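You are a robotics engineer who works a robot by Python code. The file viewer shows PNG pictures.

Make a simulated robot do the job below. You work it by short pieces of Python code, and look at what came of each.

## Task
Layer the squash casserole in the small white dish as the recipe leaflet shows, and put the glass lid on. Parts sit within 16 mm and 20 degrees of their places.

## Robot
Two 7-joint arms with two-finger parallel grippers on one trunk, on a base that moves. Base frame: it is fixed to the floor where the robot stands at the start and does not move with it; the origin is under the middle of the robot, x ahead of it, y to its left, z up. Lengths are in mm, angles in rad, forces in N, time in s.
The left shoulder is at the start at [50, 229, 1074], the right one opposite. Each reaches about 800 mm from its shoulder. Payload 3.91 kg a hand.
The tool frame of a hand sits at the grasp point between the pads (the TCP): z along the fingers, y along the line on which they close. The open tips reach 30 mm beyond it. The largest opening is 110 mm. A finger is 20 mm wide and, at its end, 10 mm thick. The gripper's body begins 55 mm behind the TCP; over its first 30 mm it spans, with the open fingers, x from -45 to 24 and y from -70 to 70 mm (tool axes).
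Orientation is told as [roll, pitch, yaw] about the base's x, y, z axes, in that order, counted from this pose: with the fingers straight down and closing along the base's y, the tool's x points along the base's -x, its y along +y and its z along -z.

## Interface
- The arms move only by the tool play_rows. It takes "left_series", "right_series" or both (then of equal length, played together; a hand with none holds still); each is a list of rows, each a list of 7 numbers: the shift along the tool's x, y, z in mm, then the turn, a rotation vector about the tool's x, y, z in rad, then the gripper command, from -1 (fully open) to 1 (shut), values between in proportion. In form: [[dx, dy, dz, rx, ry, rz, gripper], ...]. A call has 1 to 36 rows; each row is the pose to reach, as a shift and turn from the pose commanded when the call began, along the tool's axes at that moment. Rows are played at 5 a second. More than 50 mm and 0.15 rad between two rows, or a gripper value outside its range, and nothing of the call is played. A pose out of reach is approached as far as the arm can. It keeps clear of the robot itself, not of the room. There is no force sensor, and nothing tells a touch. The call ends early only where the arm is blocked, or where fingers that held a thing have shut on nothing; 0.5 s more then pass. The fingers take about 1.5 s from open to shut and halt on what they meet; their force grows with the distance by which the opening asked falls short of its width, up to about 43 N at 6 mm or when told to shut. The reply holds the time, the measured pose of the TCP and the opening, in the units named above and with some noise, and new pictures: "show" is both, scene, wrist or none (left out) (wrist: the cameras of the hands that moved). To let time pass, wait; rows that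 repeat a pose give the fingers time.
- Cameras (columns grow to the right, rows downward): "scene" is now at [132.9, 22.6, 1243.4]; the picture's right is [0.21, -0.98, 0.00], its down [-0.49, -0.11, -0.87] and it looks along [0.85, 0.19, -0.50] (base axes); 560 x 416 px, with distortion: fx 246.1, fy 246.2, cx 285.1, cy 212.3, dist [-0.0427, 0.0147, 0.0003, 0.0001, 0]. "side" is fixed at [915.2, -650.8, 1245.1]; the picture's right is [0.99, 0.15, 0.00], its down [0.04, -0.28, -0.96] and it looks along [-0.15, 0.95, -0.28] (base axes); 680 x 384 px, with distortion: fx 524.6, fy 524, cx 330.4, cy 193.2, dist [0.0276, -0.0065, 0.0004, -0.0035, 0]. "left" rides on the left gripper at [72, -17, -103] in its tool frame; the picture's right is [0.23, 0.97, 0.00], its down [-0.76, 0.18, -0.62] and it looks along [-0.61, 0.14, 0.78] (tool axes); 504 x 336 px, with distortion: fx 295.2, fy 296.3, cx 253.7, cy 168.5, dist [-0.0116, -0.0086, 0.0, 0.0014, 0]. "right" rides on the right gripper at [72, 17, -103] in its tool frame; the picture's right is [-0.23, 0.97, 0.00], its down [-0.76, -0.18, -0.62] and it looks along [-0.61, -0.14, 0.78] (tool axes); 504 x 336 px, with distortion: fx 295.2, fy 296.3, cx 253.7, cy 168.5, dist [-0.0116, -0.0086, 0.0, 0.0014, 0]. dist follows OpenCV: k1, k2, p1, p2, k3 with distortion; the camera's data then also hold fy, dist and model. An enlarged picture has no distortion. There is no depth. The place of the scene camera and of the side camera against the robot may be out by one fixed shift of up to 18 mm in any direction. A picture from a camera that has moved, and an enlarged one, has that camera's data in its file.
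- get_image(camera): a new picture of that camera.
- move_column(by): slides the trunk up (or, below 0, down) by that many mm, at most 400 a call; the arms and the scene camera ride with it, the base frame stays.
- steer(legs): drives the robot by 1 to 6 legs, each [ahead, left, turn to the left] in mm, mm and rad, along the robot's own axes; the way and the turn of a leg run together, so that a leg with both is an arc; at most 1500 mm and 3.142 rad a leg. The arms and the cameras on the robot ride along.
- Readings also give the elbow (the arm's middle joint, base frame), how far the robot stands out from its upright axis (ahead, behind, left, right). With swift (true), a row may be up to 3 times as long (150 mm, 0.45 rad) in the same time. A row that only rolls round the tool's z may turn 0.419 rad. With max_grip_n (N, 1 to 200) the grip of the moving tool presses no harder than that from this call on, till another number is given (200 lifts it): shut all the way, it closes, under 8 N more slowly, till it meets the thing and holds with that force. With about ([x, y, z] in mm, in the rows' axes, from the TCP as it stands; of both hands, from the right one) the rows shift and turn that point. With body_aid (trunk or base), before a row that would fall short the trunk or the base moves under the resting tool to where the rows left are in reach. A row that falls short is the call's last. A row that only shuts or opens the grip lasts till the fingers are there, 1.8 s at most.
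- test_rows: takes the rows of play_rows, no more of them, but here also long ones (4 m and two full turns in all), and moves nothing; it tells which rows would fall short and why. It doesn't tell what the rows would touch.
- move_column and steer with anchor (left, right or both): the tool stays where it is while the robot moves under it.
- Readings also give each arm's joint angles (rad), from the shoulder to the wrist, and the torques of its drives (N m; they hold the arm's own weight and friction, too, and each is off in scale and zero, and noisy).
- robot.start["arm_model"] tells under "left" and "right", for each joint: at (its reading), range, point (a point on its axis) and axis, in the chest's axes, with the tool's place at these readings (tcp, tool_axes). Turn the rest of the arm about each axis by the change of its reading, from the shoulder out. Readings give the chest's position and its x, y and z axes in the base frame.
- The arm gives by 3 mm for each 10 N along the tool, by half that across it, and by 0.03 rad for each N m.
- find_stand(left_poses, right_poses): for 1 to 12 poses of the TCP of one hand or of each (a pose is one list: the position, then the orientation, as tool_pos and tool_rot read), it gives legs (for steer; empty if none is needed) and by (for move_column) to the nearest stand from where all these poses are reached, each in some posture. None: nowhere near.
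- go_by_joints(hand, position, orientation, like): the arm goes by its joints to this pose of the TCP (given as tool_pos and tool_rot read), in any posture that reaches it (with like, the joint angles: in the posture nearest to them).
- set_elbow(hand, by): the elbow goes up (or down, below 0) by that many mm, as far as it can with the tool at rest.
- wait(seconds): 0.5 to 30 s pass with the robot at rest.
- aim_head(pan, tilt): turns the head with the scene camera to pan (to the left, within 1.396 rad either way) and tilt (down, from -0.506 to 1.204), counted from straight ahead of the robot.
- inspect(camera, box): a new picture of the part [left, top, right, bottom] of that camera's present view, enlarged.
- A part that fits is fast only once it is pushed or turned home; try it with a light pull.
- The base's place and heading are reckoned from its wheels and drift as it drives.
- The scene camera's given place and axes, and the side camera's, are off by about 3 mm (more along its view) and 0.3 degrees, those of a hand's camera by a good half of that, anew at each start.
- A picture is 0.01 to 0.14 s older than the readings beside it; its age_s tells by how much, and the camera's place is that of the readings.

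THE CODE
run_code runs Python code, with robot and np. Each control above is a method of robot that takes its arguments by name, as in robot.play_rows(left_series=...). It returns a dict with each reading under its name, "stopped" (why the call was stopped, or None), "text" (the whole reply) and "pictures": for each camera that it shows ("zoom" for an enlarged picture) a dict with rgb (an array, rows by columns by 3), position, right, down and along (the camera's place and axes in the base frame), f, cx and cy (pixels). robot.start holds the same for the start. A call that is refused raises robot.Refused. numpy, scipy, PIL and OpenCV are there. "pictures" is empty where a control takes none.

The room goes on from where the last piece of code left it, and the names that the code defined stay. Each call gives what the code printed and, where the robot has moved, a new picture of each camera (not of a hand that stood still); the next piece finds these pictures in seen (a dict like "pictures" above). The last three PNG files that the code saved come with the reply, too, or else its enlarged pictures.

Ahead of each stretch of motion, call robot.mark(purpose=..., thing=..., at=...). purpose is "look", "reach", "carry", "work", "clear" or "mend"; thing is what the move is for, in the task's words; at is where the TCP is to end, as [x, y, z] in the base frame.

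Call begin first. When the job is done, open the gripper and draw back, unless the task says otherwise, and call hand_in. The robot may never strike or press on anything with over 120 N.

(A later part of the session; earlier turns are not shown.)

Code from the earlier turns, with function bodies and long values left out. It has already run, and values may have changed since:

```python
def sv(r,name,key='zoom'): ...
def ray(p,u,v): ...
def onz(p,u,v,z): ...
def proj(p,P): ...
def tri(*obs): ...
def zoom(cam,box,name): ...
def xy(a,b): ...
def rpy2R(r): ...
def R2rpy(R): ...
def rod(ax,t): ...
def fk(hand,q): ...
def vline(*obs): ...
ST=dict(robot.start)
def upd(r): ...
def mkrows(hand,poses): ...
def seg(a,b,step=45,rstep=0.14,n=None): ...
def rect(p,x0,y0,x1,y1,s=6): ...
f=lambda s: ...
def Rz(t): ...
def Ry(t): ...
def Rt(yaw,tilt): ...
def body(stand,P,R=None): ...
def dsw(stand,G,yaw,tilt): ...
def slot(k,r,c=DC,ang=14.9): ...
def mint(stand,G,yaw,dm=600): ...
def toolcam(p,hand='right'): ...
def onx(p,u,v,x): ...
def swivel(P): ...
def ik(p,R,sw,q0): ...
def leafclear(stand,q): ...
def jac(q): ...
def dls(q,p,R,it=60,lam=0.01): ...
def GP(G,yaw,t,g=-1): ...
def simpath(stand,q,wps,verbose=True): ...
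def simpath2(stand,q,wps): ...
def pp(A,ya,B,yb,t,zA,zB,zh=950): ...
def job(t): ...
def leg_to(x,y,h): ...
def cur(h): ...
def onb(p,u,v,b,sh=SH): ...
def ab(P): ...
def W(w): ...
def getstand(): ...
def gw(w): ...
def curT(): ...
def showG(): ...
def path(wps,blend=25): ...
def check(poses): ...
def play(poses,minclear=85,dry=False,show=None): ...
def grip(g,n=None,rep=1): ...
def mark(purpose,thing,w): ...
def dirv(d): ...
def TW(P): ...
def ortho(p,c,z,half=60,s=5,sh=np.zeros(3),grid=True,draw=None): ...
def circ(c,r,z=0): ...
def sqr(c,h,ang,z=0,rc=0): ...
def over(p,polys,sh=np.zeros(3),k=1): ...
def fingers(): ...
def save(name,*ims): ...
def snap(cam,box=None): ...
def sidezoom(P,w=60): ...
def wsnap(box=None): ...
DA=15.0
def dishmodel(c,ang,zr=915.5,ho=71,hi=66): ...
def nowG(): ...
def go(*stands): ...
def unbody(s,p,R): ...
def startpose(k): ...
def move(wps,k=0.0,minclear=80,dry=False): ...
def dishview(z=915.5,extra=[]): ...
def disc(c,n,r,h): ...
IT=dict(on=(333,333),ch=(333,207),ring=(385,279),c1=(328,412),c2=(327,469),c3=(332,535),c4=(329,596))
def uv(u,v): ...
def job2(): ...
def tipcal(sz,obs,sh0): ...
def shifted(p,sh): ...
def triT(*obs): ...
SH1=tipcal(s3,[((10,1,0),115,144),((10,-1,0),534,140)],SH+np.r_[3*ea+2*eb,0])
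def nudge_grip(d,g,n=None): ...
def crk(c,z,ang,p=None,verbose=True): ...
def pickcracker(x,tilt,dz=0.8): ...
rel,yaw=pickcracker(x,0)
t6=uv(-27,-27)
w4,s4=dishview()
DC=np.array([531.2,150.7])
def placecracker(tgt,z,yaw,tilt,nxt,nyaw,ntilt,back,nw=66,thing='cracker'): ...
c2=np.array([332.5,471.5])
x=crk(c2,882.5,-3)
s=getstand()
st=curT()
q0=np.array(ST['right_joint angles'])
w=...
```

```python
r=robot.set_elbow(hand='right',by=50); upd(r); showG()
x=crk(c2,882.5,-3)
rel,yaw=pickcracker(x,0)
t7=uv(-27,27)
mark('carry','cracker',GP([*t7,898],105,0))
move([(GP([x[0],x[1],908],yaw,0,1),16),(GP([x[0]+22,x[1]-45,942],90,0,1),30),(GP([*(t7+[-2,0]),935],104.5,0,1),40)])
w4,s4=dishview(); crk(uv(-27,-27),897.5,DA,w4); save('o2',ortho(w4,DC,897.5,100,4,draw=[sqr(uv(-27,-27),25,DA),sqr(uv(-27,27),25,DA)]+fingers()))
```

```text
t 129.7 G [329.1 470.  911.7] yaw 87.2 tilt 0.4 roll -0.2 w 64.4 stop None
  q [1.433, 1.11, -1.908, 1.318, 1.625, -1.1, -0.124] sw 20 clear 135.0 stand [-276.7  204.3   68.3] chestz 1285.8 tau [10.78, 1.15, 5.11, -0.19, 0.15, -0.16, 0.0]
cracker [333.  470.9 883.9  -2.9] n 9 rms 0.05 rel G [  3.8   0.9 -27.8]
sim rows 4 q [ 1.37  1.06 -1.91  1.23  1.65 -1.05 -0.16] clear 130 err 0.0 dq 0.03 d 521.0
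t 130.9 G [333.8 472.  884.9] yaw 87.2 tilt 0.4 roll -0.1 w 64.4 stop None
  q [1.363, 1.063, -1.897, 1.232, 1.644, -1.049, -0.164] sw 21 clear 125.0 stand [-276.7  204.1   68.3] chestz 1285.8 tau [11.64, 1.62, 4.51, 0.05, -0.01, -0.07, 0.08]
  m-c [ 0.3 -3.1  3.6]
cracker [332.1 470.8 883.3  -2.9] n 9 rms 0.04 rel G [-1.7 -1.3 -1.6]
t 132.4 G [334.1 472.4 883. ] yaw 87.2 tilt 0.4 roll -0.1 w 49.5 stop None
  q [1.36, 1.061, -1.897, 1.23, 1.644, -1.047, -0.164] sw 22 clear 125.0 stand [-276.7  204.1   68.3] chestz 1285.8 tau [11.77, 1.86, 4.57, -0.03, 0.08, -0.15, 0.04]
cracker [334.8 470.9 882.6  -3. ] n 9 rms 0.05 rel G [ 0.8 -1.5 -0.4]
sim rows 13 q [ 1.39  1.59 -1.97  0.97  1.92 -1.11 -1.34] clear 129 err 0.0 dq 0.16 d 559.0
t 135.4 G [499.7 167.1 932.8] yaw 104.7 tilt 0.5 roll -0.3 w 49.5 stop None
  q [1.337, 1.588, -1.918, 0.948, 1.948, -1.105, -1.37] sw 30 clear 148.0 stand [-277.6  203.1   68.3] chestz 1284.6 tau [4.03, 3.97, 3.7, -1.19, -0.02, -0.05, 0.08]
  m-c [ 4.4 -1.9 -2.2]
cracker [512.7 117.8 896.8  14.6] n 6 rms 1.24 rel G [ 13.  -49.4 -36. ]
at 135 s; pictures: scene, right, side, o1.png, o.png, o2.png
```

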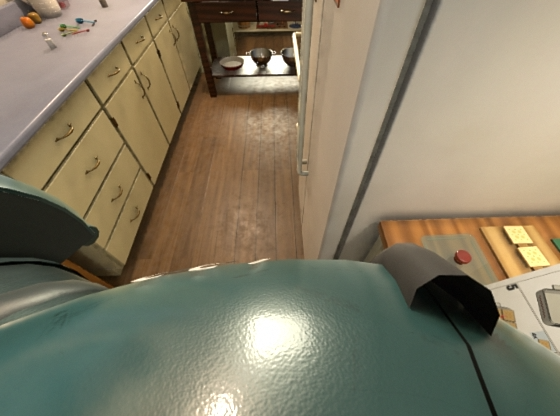

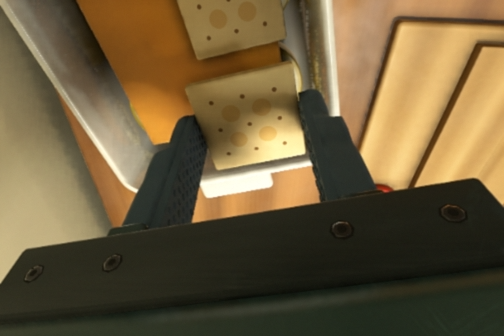

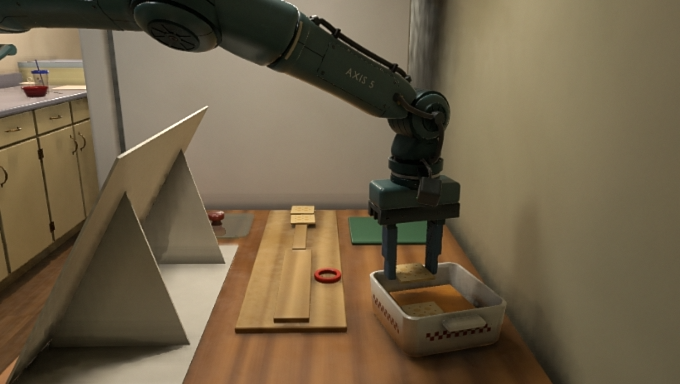

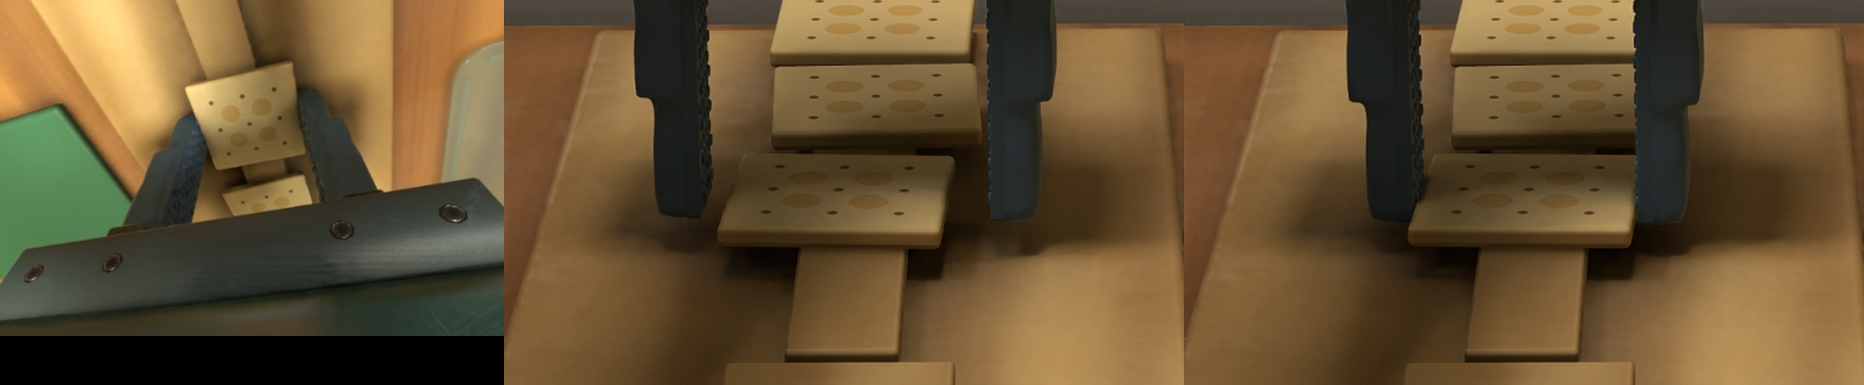

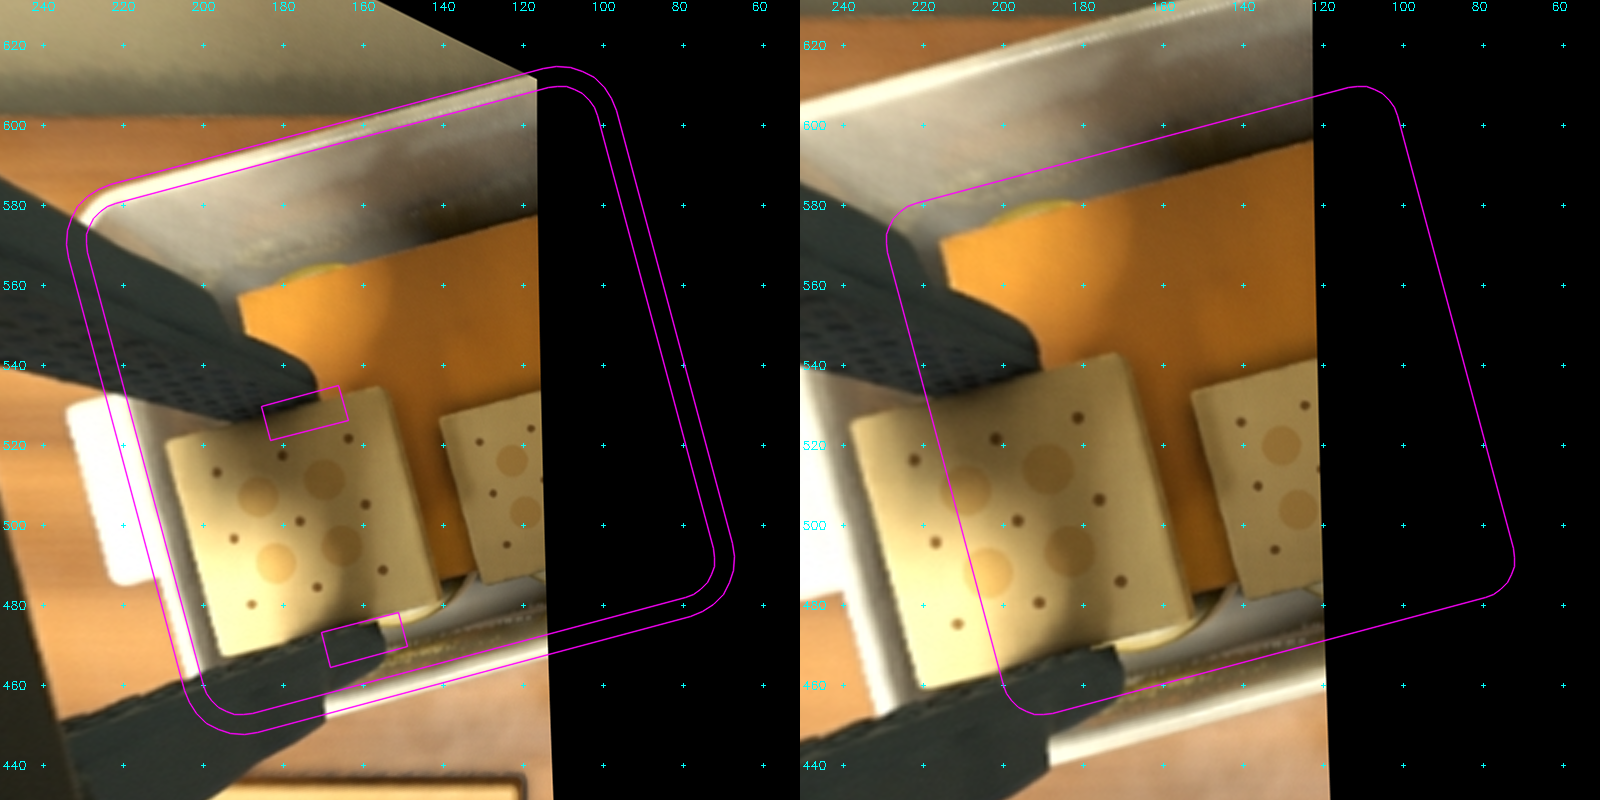

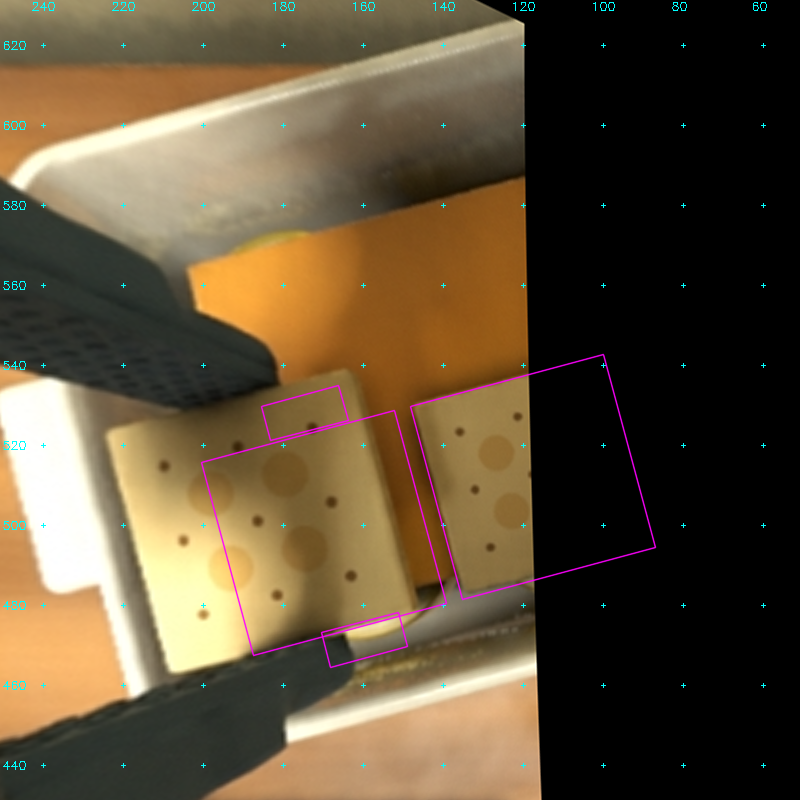

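```python
c4=np.array([334.5,598.])
placecracker(uv(-26.9,27.3),898.1,104.7,0,[c4[0]+2,c4[1]-3,908],90,10,4*dirv(15))
x=crk(c4,882.5,0)
```

```text
cracker [500.9 166.  932.3  14.7] n 9 rms 0.07 rel G [ 1.2 -1.1 -0.5]
sim rows 5 q [ 1.25  1.5  -1.99  0.87  2.09 -1.01 -1.42] clear 143 err 0.0 dq 0.04 d 570.0
t 136.8 G [495.1 172.4 899.7] yaw 105.3 tilt 0.5 roll -0.4 w 49.5 stop None
  q [1.244, 1.52, -1.974, 0.904, 2.07, -1.002, -1.407] sw 39 clear 142.0 stand [-277.4  203.3   68.3] chestz 1284.6 tau [4.31, 4.71, 2.97, -1.67, 0.04, -0.09, 0.08]
  m-c [ 2.2 -1.2 -0.6]
t 138.0 G [495.2 172.6 899.6] yaw 105.3 tilt 0.5 roll -0.4 w 54.7 stop None
  q [1.243, 1.518, -1.974, 0.901, 2.072, -1.002, -1.408] sw 39 clear 142.0 stand [-277.5  203.2   68.3] chestz 1284.6 tau [3.99, 4.54, 2.74, -2.04, 0.11, -0.14, 0.02]
cracker [496.1 171.4 897.6  15.2] n 9 rms 0.05 rel G [ 0.9 -1.2 -2. ]
sim rows 16 q [ 1.35  0.78 -1.8   0.84  1.78 -1.02 -0.36] clear 113 err 0.0 dq 0.12 d 573.0
t 141.6 G [332.4 593.2 911.9] yaw 90.5 tilt 10.7 roll -0.3 w 66.4 stop None
  q [1.365, 0.813, -1.796, 0.915, 1.747, -1.011, -0.321] sw 16 clear 114.0 stand [-275.8  203.1   68.3] chestz 1283.9 tau [14.31, 1.63, 4.08, 0.03, 0.01, 0.09, 0.07]
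  m-c [-3.5 -2.9  3.2]
cracker [335.9 596.5 882.4  -1. ] n 9 rms 0.04 rel G [  3.5   3.4 -29.5]
at 142 s; pictures: scene, right, side, o1.png
```

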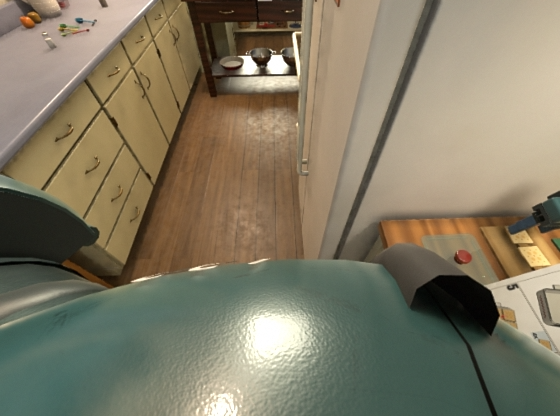

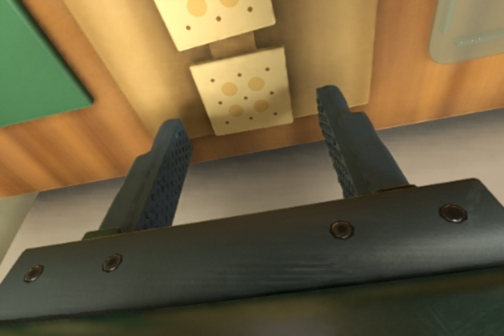

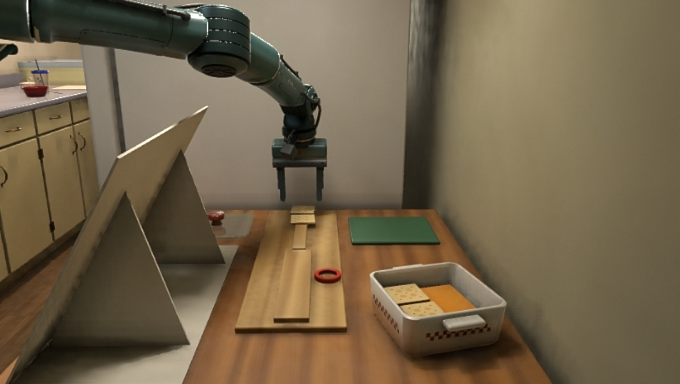

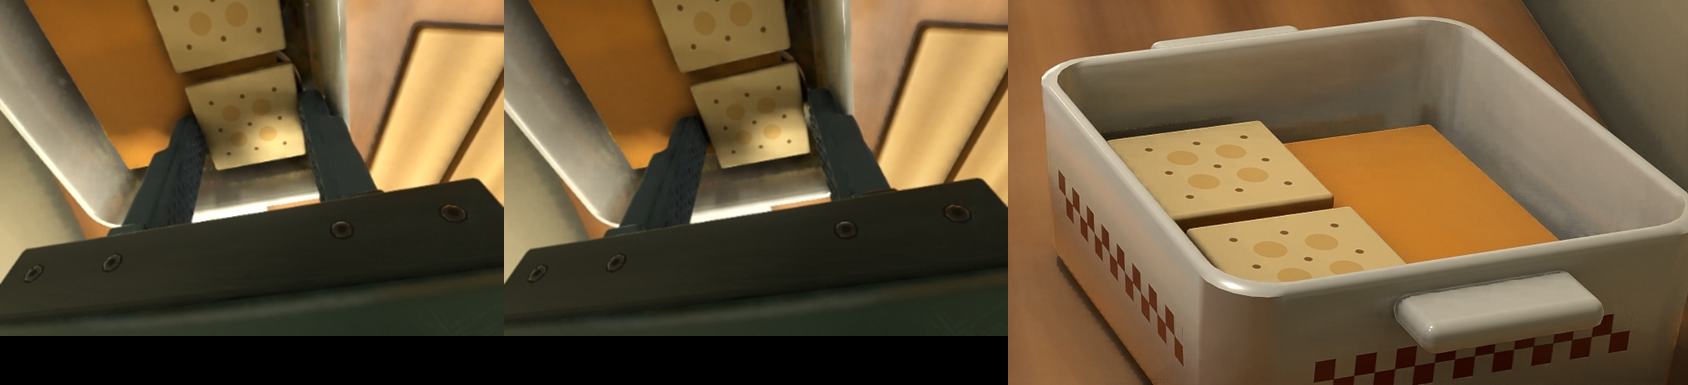

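```python
rel,yaw=pickcracker(x,10,dz=1.1)
t8=uv(27,-27)
mark('carry','cracker',GP([*t8,900],15,10))
move([(GP([x[0],x[1]-2,908],yaw,10,1),16),(GP([x[0]+22,x[1]-45,942],83,10,1),30),(GP([*(t8+[-6,0]),935],14.6,10,1),42)])
w4,s4=dishview(); crk(uv(-27,-27),897.5,DA,w4); save('o2',ortho(w4,DC,897.5,100,4,draw=[sqr(uv(i,j),25,DA) for i in(-27,27) for j in(-27,27)]+fingers()))
```

```text
sim rows 5 q [ 1.3   0.74 -1.78  0.78  1.78 -0.98 -0.36] clear 98 err 0.0 dq 0.04 d 579.0
t 142.8 G [337.  598.6 883.4] yaw 89.1 tilt 10.6 roll -0.4 w 66.4 stop None
  q [1.293, 0.745, -1.768, 0.782, 1.77, -0.979, -0.367] sw 16 clear 96.0 stand [-275.8  203.1   68.3] chestz 1283.9 tau [14.92, 1.83, 3.6, -0.13, 0.1, 0.09, 0.05]
  m-c [-2.4 -1.1  3. ]
cracker [335.9 597.3 882.   -1. ] n 9 rms 0.07 rel G [-1.1 -1.3 -1.4]
t 144.4 G [336.9 598.7 883.5] yaw 89.1 tilt 10.6 roll -0.4 w 49.3 stop None
  q [1.293, 0.745, -1.768, 0.782, 1.77, -0.979, -0.365] sw 16 clear 96.0 stand [-275.8  203.1   68.3] chestz 1283.9 tau [15.08, 2.09, 3.51, -0.32, 0.13, 0.0, 0.06]
cracker [337.7 597.3 882.   -1.1] n 9 rms 0.06 rel G [ 0.9 -1.4 -1.5]
sim rows 17 q [ 1.27  1.54 -1.99  0.72  2.15 -0.94 -0.02] clear 97 err 0.0 dq 0.14 d 585.0
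t 148.3 G [559.  135.3 932.9] yaw 15.2 tilt 10.3 roll 0.2 w 49.3 stop None
  q [1.154, 1.531, -1.864, 0.714, 2.147, -0.937, -0.028] sw 39 clear 142.0 stand [-276.8  203.2   68.3] chestz 1284.9 tau [4.35, 7.08, 2.86, -2.2, 0.03, -0.06, 0.08]
  m-c [ 1.7  3.4 -2.1]
cracker [512.4 118.1 896.2  14.6] n 6 rms 1.03 rel G [-46.6 -17.2 -36.7]
at 148 s; pictures: scene, right, side, o1.png, o.png, o2.png
```

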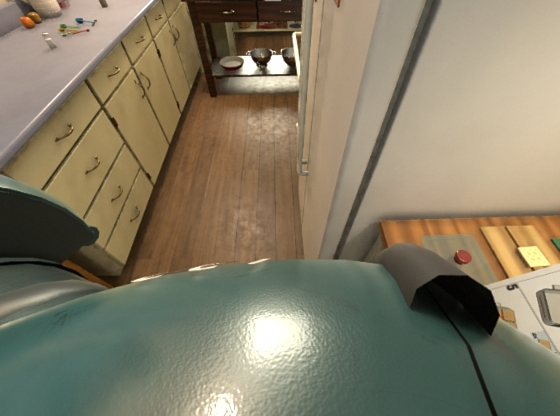

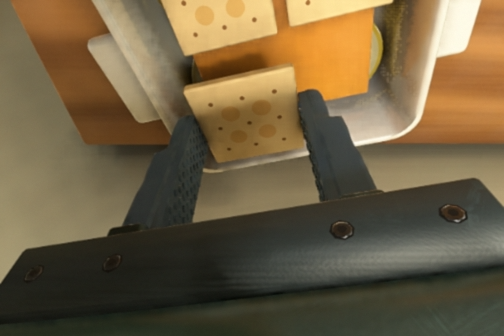

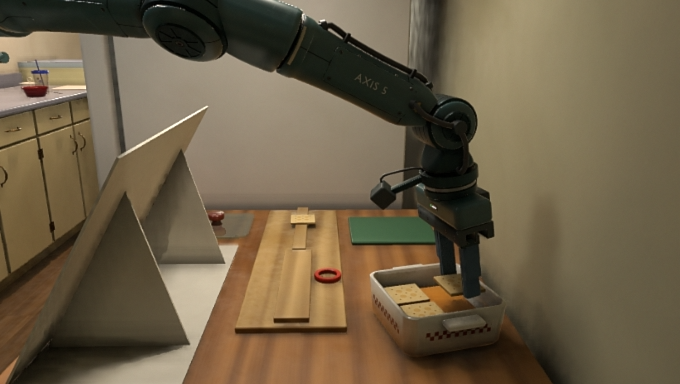

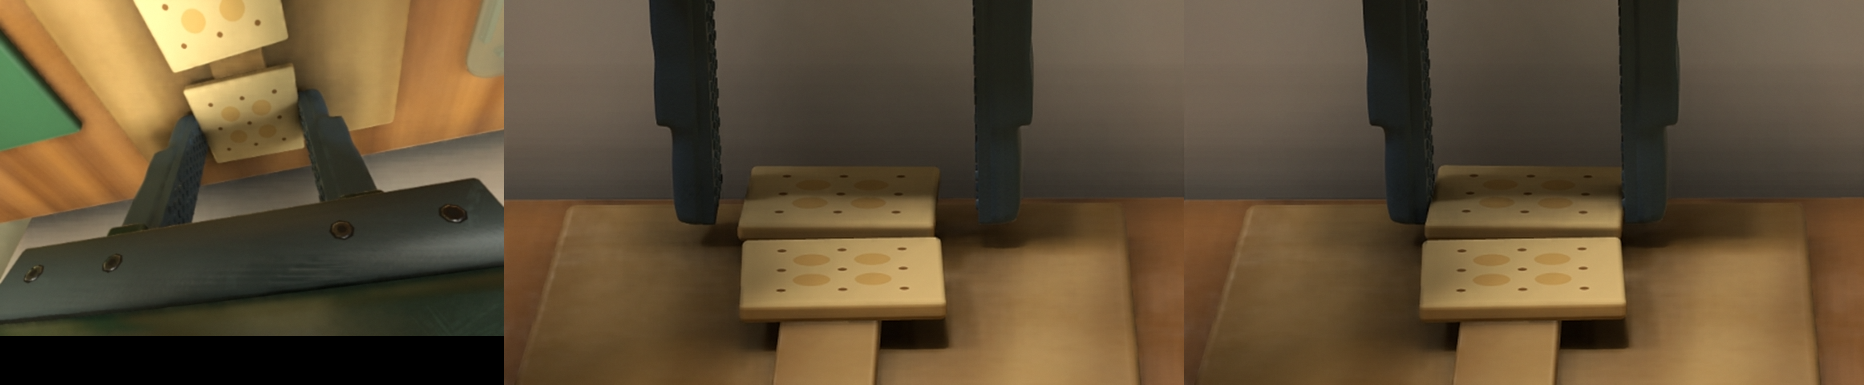

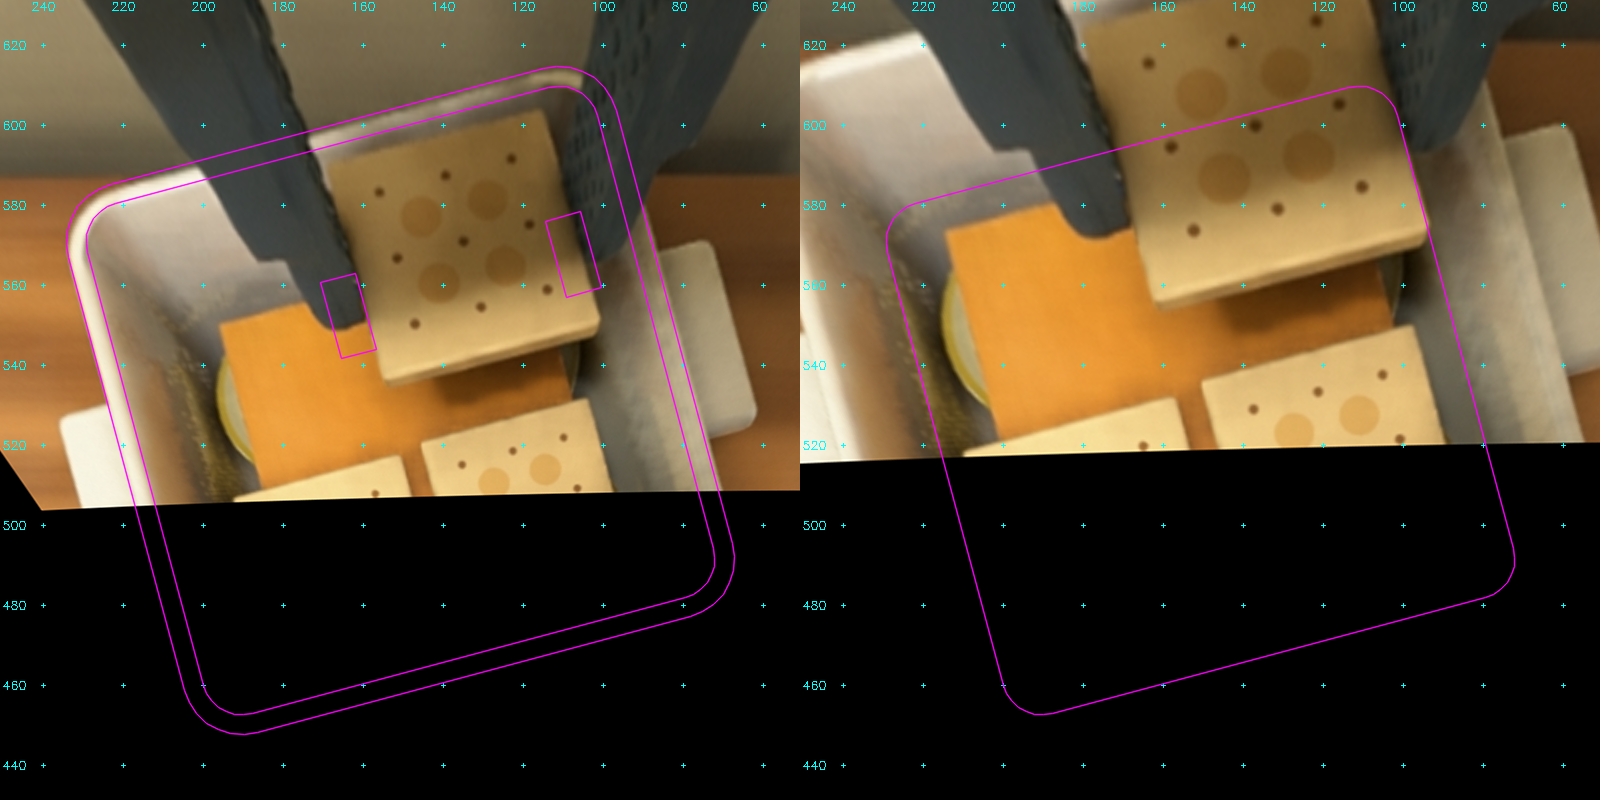

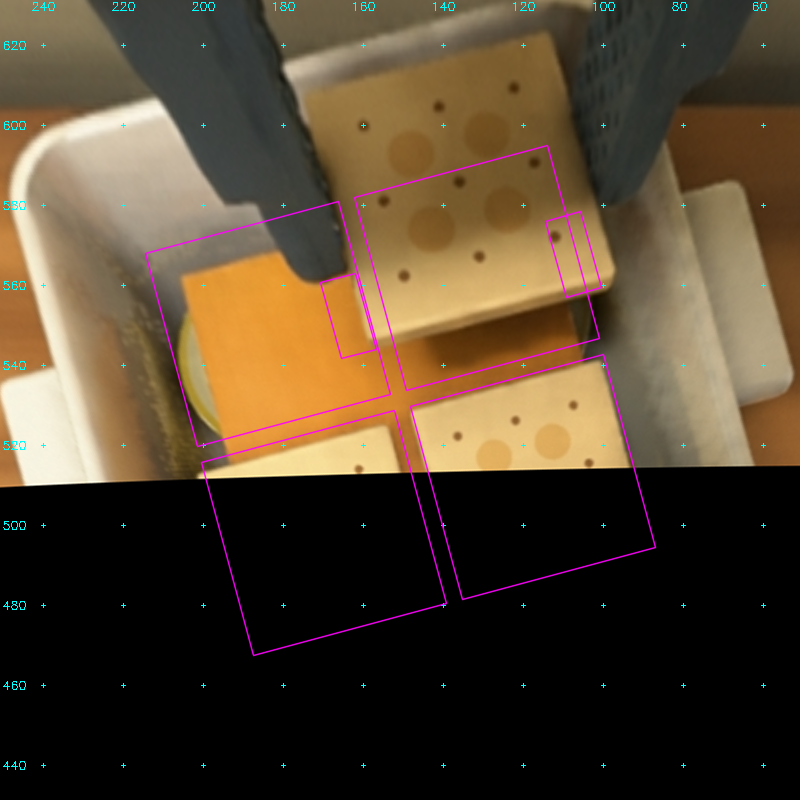

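```python
c3=np.array([337.5,536.])
placecracker(uv(27,-26.8),898.7,14.6,10,[c3[0]+2,c3[1]+2,906],92,7,4*dirv(105)-5*dirv(15))
x=crk(c3,882.5,2)
```

```text
cracker [558.2 134.1 931.   14.9] n 9 rms 0.17 rel G [-0.9 -1.2 -1.8]
sim rows 5 q [ 0.97  1.38 -1.9   0.48  2.43 -0.92 -0.17] clear 121 err 0.1 dq 0.1 d 602.0
t 149.5 G [564.7 130.2 900.6] yaw 15.3 tilt 10.4 roll 0.3 w 49.3 stop None
  q [0.958, 1.393, -1.885, 0.494, 2.436, -0.909, -0.192] sw 51 clear 120.0 stand [-277.3  203.2   68.3] chestz 1284.9 tau [3.44, 8.59, 1.1, -3.33, 0.04, -0.06, 0.0]
  m-c [ 1.8  0.3 -0.3]
t 150.3 G [563.6 131.2 899.6] yaw 15.2 tilt 10.2 roll 0.6 w 55.1 stop None
  q [0.955, 1.386, -1.881, 0.483, 2.443, -0.918, -0.197] sw 51 clear 119.0 stand [-277.1  203.2   68.3] chestz 1283.4 tau [3.03, 10.59, 0.27, -4.87, -0.46, 0.55, -0.03]
cracker [562.8 130.8 897.3  16.4] n 9 rms 0.06 rel G [-0.8 -0.4 -2.3]
sim rows 16 q [ 1.32  0.96 -1.73  1.07  1.66 -1.06 -0.32] clear 117 err 0.0 dq 0.16 d 545.0
t 153.9 G [338.4 537.3 912.9] yaw 92.2 tilt 7.5 roll -0.2 w 65.6 stop None
  q [1.332, 0.979, -1.73, 1.105, 1.651, -1.066, -0.304] sw 14 clear 119.0 stand [-276.   203.1   68.3] chestz 1282.3 tau [12.65, 2.52, 4.81, 0.5, 0.02, 0.05, 0.08]
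  m-c [-1.8  0.4  5.6]
cracker [337.9 536.9 883.4   2.5] n 9 rms 0.05 rel G [ -0.5  -0.5 -29.5]
at 154 s; pictures: scene, right, side, o1.png
```

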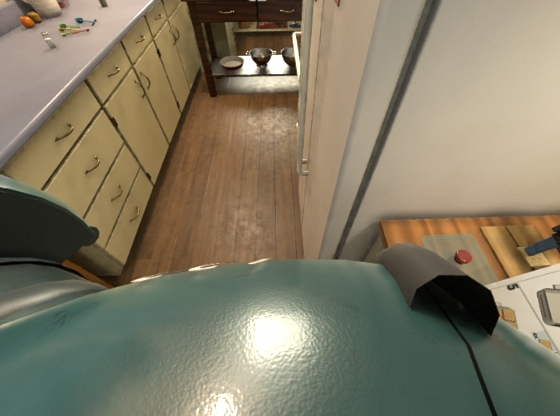

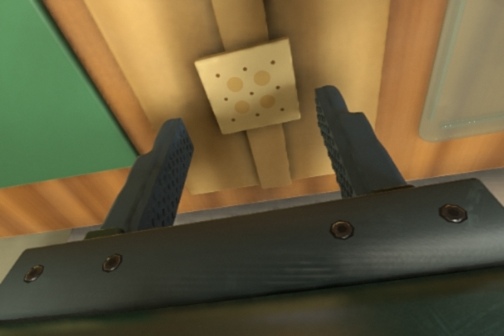

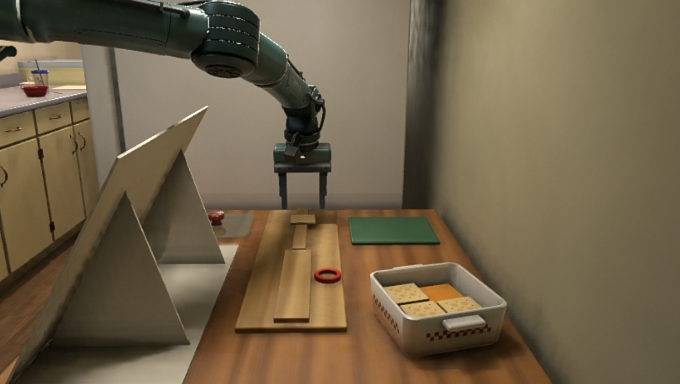

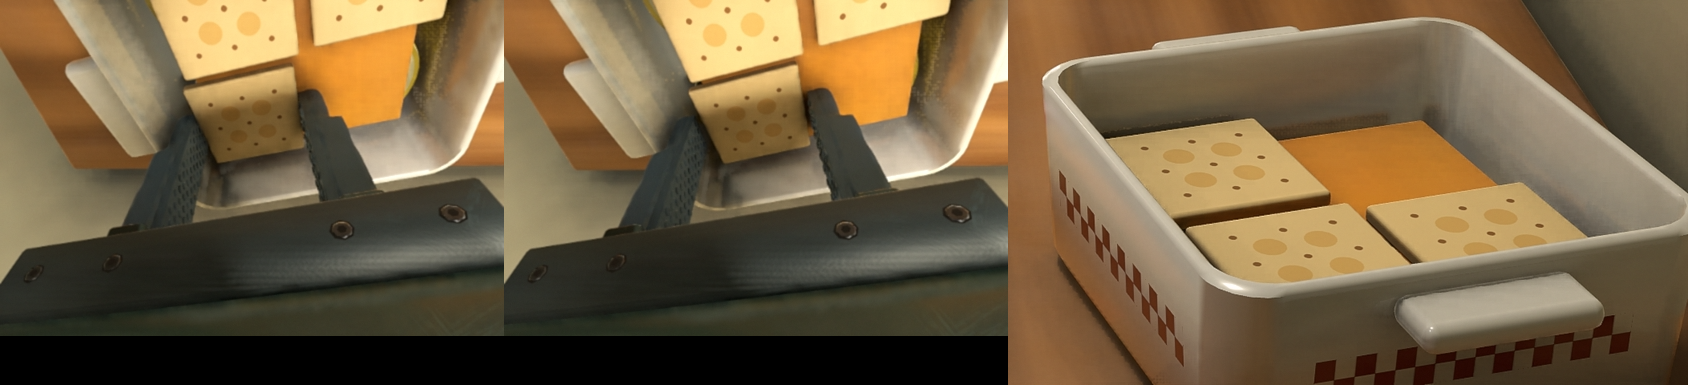

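```python
rel,yaw=pickcracker(x,7,dz=1.3)
t9=uv(27,27)
mark('carry','cracker',GP([*t9,905],15,7))
move([(GP([x[0],x[1]-2,908],yaw,7,1),16),(GP([x[0]+22,x[1]-45,940],85,7,1),30),(GP([*(t9+[-5,-3]),934],15,7,1),42)])
w4,s4=dishview(); crk(uv(27,-27),897.5,DA,w4); save('o2',ortho(w4,DC,897.5,100,4,draw=[sqr(uv(i,j),25,DA) for i in(-27,27) for j in(-27,27)]+fingers()))
```

```text
sim rows 4 q [ 1.28  0.94 -1.73  1.04  1.67 -1.02 -0.33] clear 108 err 0.0 dq 0.02 d 549.0
t 155.2 G [340.1 536.4 881. ] yaw 92.5 tilt 7.4 roll -0.2 w 65.6 stop None
  q [1.26, 0.944, -1.719, 1.042, 1.66, -1.011, -0.344] sw 15 clear 106.0 stand [-276.   203.    68.3] chestz 1282.3 tau [12.75, 2.39, 4.35, 0.28, 0.05, 0.06, 0.09]
  m-c [ 0.3 -0.2  1.9]
cracker [339.1 538.3 882.1   2.4] n 9 rms 0.05 rel G [-1.   1.9  1.1]
t 156.8 G [339.8 533.6 885.5] yaw 92.6 tilt 7.6 roll -0.1 w 49.7 stop None
  q [1.265, 0.949, -1.716, 1.051, 1.656, -1.016, -0.34] sw 15 clear 107.0 stand [-276.   203.1   68.3] chestz 1282.3 tau [13.0, 3.22, 4.41, 0.3, 0.1, -0.02, 0.04]
cracker [340.6 536.1 883.6   2.5] n 9 rms 0.06 rel G [ 0.8  2.5 -1.9]
sim rows 15 q [ 1.21  1.49 -1.81  0.76  1.99 -1.03  0.12] clear 108 err 0.0 dq 0.13 d 581.0
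t 160.2 G [545.3 180.  935. ] yaw 15.4 tilt 7.4 roll 0.6 w 49.5 stop None
  q [1.117, 1.485, -1.714, 0.75, 2.002, -1.019, 0.096] sw 32 clear 139.0 stand [-277.   203.    68.3] chestz 1285.6 tau [5.56, 7.09, 2.97, -1.61, 0.0, 0.02, 0.08]
  m-c [ 0.9 -1.   1. ]
cracker [562.5 132.1 898.2  16. ] n 6 rms 0.07 rel G [ 17.1 -47.9 -36.8]
at 160 s; pictures: scene, right, side, o1.png, o.png, o2.png
```

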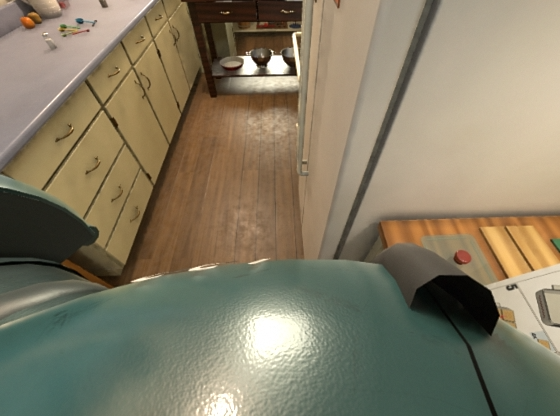

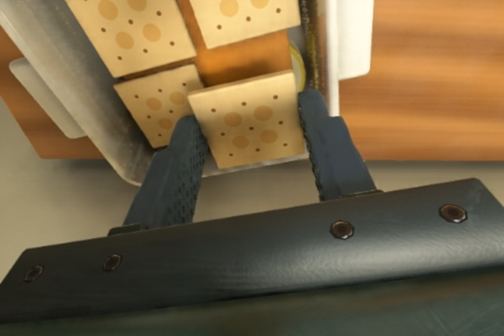

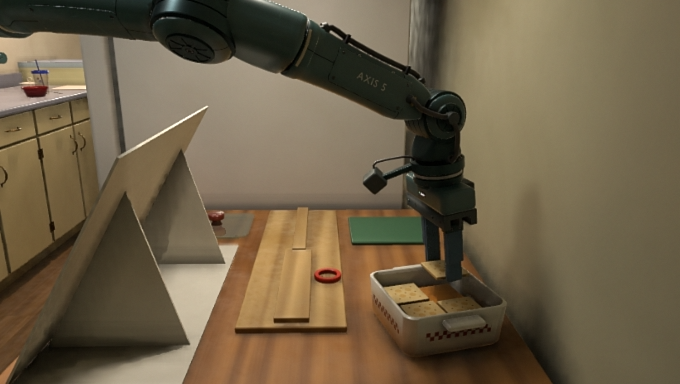

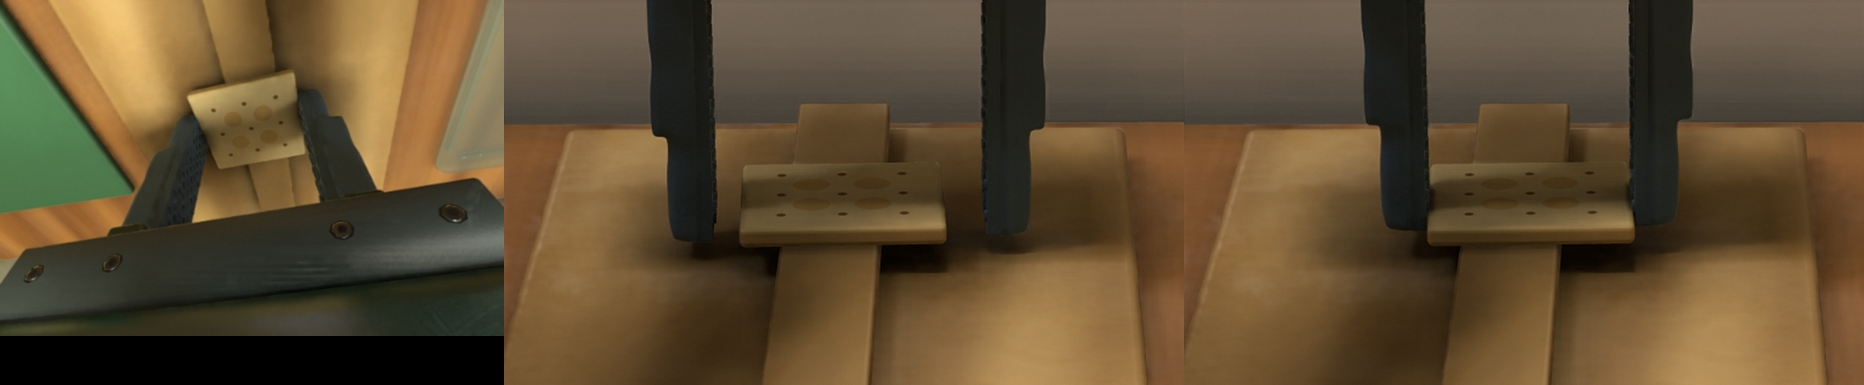

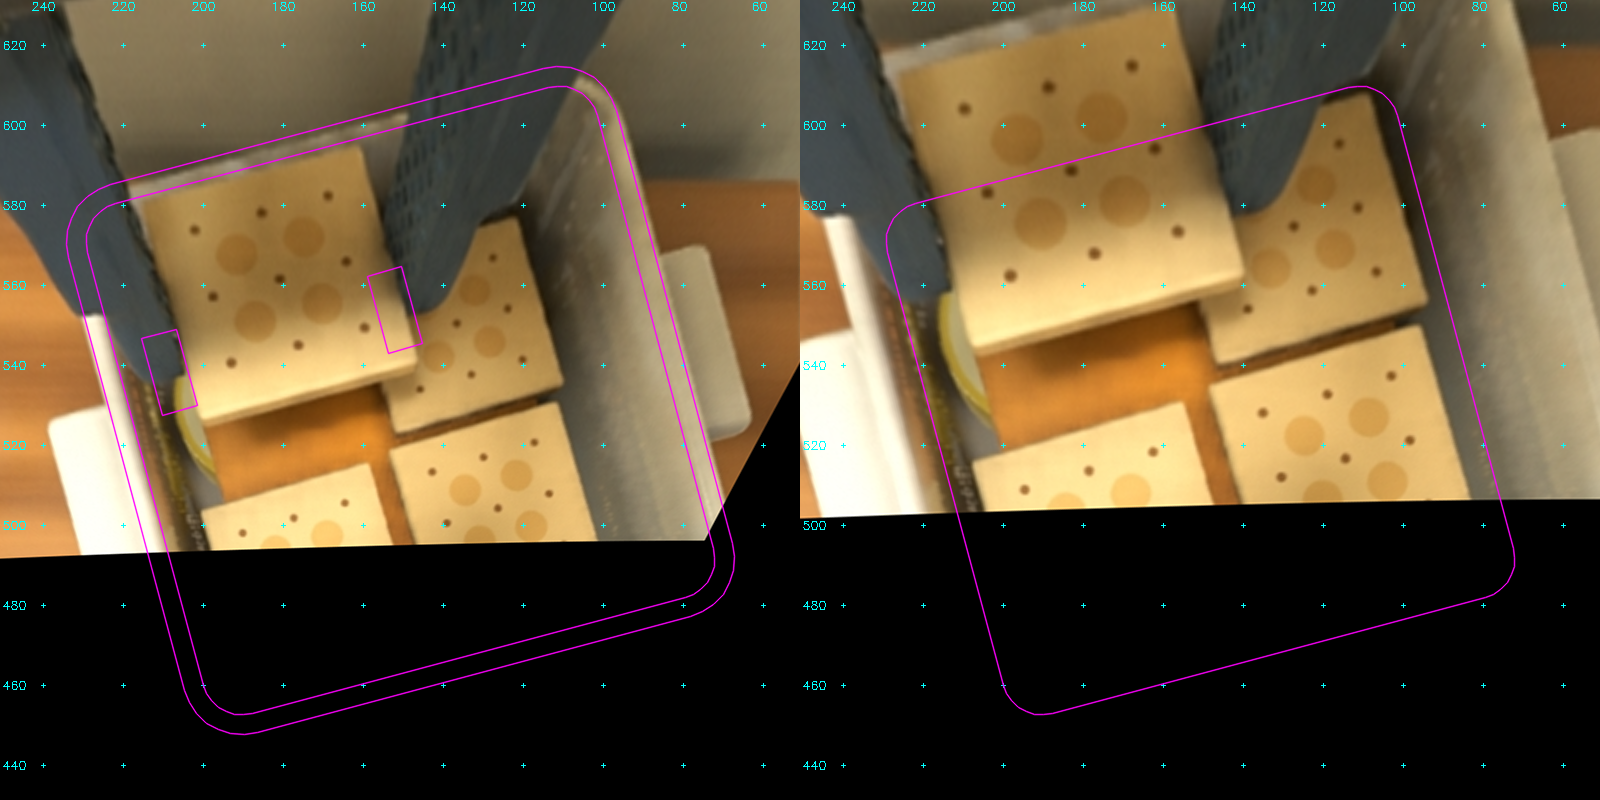

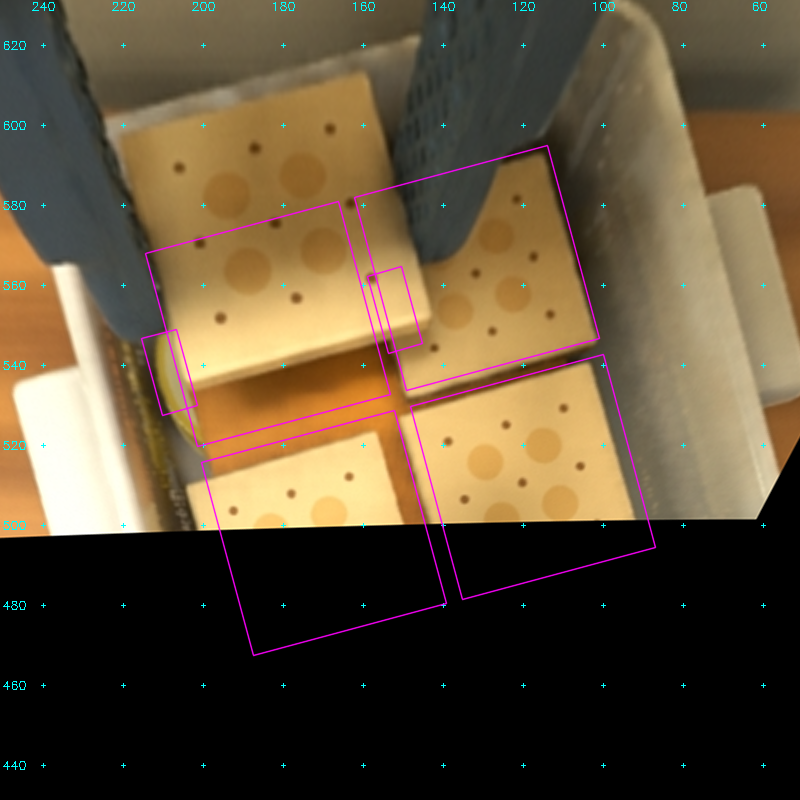

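```python
rg=np.array([387.5,280.])
placecracker(uv(25.5,27.7),906.0,14.8,7,[*rg,903],15,2,-5*dirv(105)-4*dirv(15),nw=60,thing='pepper ring')
s3=sidezoom([381,285,885],45)
save('o',ortho(wsnap(),rg,876,50,6,draw=[circ(rg,22)]+fingers()),over(s3,fingers()+[circ(rg,22,876),circ(rg,22,868.5)],SH1))
```

```text
cracker [548.1 179.8 932.9  15.1] n 9 rms 0.16 rel G [ 2.8 -0.2 -2.1]
sim rows 5 q [ 1.04  1.4  -1.74  0.65  2.1  -0.98  0.06] clear 130 err 0.0 dq 0.03 d 591.0
t 161.7 G [547.7 183.3 906.3] yaw 15.1 tilt 7.4 roll 0.4 w 49.5 stop None
  q [1.026, 1.405, -1.724, 0.653, 2.105, -0.969, 0.052] sw 37 clear 126.0 stand [-276.9  203.2   68.3] chestz 1285.6 tau [5.56, 8.25, 2.45, -2.32, 0.05, -0.08, 0.06]
  m-c [ 2.5 -2.3  1.3]
t 162.0 G [548.2 182.9 906.4] yaw 15.2 tilt 7.6 roll 0.2 w 55.0 stop None
  q [1.025, 1.405, -1.724, 0.653, 2.105, -0.969, 0.051] sw 37 clear 126.0 stand [-276.9  202.9   68.3] chestz 1285.6 tau [6.1, 7.13, 2.89, -1.48, 0.28, -0.09, 0.07]
cracker [550.1 184.1 898.4  15.2] n 9 rms 0.06 rel G [ 1.9  1.1 -8. ]
sim rows 9 q [ 1.14  1.59 -1.71  1.51  1.59 -0.98  0.85] clear 131 err 0.0 dq 0.19 d 472.0
t 164.3 G [384.3 284.1 900.5] yaw 15.6 tilt 2.5 roll 0.5 w 58.4 stop None
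  q [1.058, 1.59, -1.634, 1.529, 1.574, -0.962, 0.869] sw 26 clear 150.0 stand [-276.9  203.2   68.3] chestz 1285.6 tau [5.17, 6.05, 4.72, -0.12, 0.15, -0.12, 0.01]
  m-c [-0.4  1.2 -1.1]
at 164 s; pictures: scene, right, side, o1.png, o.png
```

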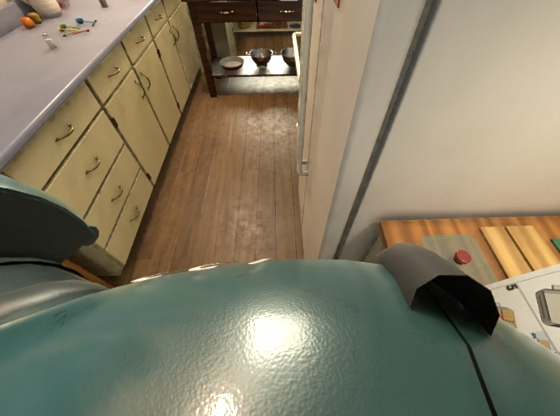

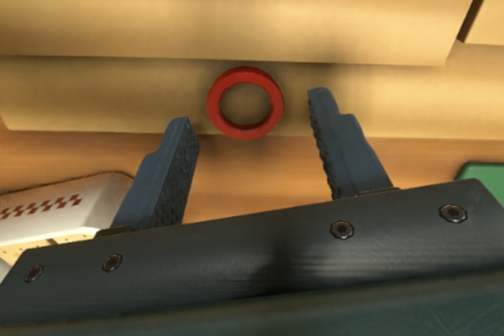

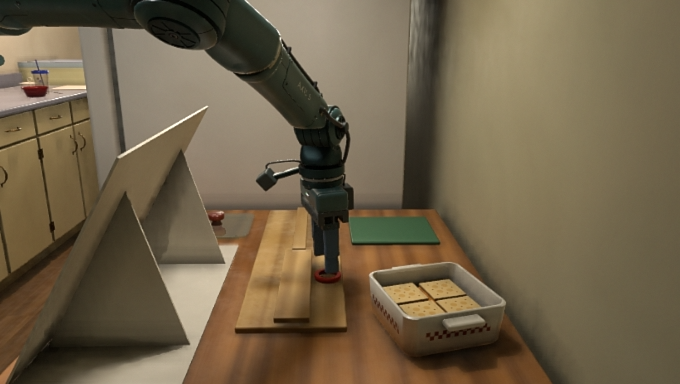

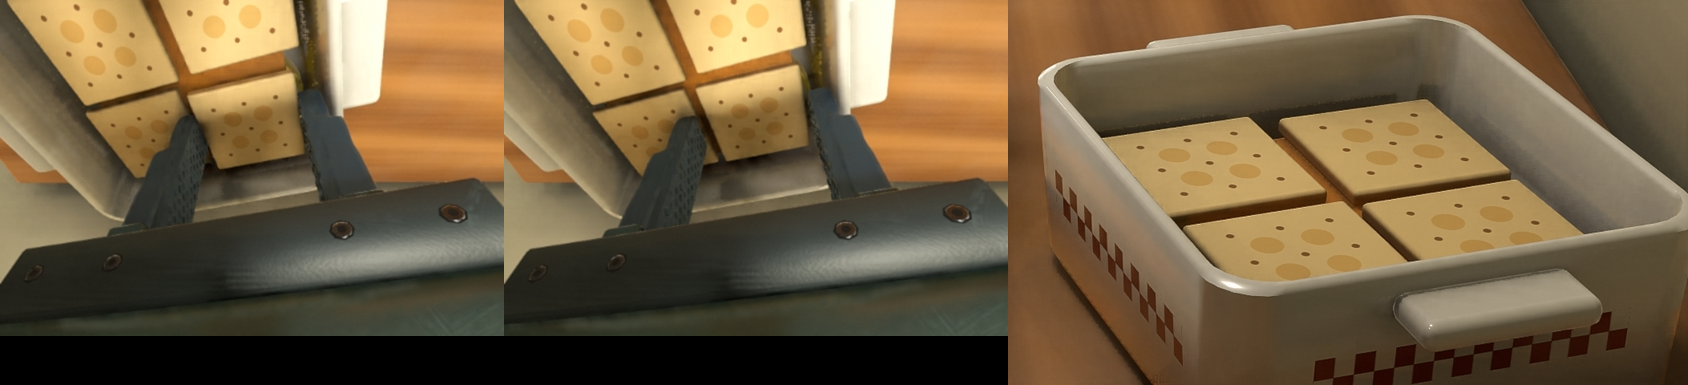

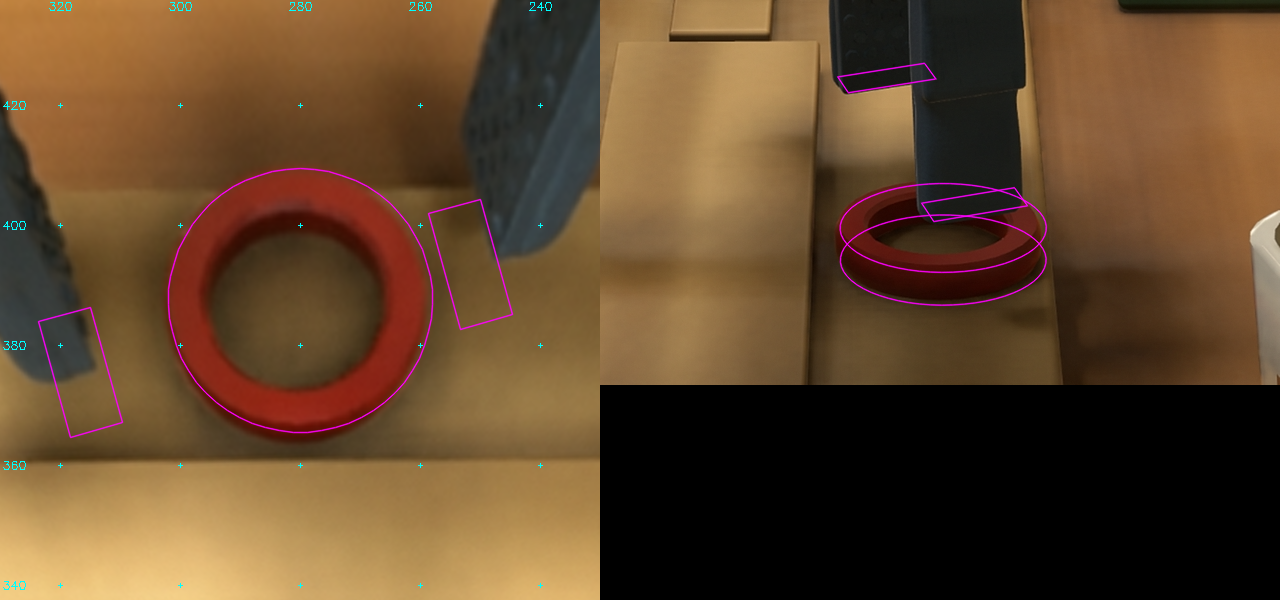

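```python
rg=np.array([387.7,280.5])
move([(GP([*rg,890],14,2,gw(59)),10),(GP([*rg,876.7],14,2,gw(59)),9)],k=1)
s3=sidezoom([381,285,880],40)
grip(1,8); Gr=nowG()
save('o1',ortho(wsnap(),rg,876,40,5,draw=[circ(rg,22)]+fingers()),s3['rgb'],sidezoom([381,285,880],40)['rgb'])
assert 39<ST['right_grip_width']<47
DC=np.array([529.5,151.5])
mark('carry','pepper ring',GP([*DC,905],14,2))
move([(GP([*rg,905],14,2,1),15),(GP([rg[0]+25,rg[1]-20,940],14,2,1),28),(GP([*(DC+[-1,0]),935],14,2,1),36)])
w4,s4=dishview(); crk(uv(-28,-26),897.5,DA,w4); crk(uv(-31,30),897.5,DA,w4)
save('o2',ortho(w4,DC,897.5,100,4,draw=[sqr(uv(i,j),25,DA) for i in(-27,27) for j in(-27,27)]+fingers()),sidezoom(nowG(),45)['rgb'])
```

```text
sim rows 5 q [ 1.03  1.54 -1.67  1.45  1.6  -0.91  0.86] clear 147 err 0.1 dq 0.02 d 482.0
t 165.6 G [387.8 278.9 878.6] yaw 14.6 tilt 2.4 roll 0.5 w 58.4 stop None
  q [1.019, 1.552, -1.658, 1.468, 1.6, -0.901, 0.855] sw 29 clear 144.0 stand [-276.9  203.2   68.3] chestz 1285.6 tau [5.22, 6.79, 4.4, -0.13, 0.04, -0.07, 0.08]
  m-c [-0.4 -0.6  0.8]
t 167.5 G [387.7 278.8 878.5] yaw 14.6 tilt 2.4 roll 0.5 w 43.4 stop None
  q [1.019, 1.552, -1.658, 1.468, 1.6, -0.901, 0.855] sw 29 clear 144.0 stand [-276.9  203.2   68.3] chestz 1285.6 tau [5.48, 6.8, 4.53, -0.11, 0.08, -0.13, 0.04]
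sim rows 10 q [ 1.05  1.51 -1.67  0.74  2.04 -1.11  0.07] clear 144 err 0.0 dq 0.18 d 583.0
t 170.0 G [530.7 150.6 935. ] yaw 14.6 tilt 2.4 roll 0.5 w 43.4 stop None
  q [0.991, 1.511, -1.611, 0.728, 2.046, -1.107, 0.049] sw 33 clear 139.0 stand [-276.9  203.2   68.3] chestz 1285.6 tau [4.0, 9.46, 2.56, -1.77, 0.05, -0.03, 0.08]
  m-c [ 2.1 -1.1  0. ]
cracker [510.8 120.2 897.9  16.8] n 9 rms 0.04 rel G [-19.9 -30.5 -37.1]
cracker [493.2 173.6 897.2  16.3] n 8 rms 1.24 rel G [-37.5  23.  -37.8]
at 170 s; pictures: scene, right, side, o1.png, o.png, o2.png
```

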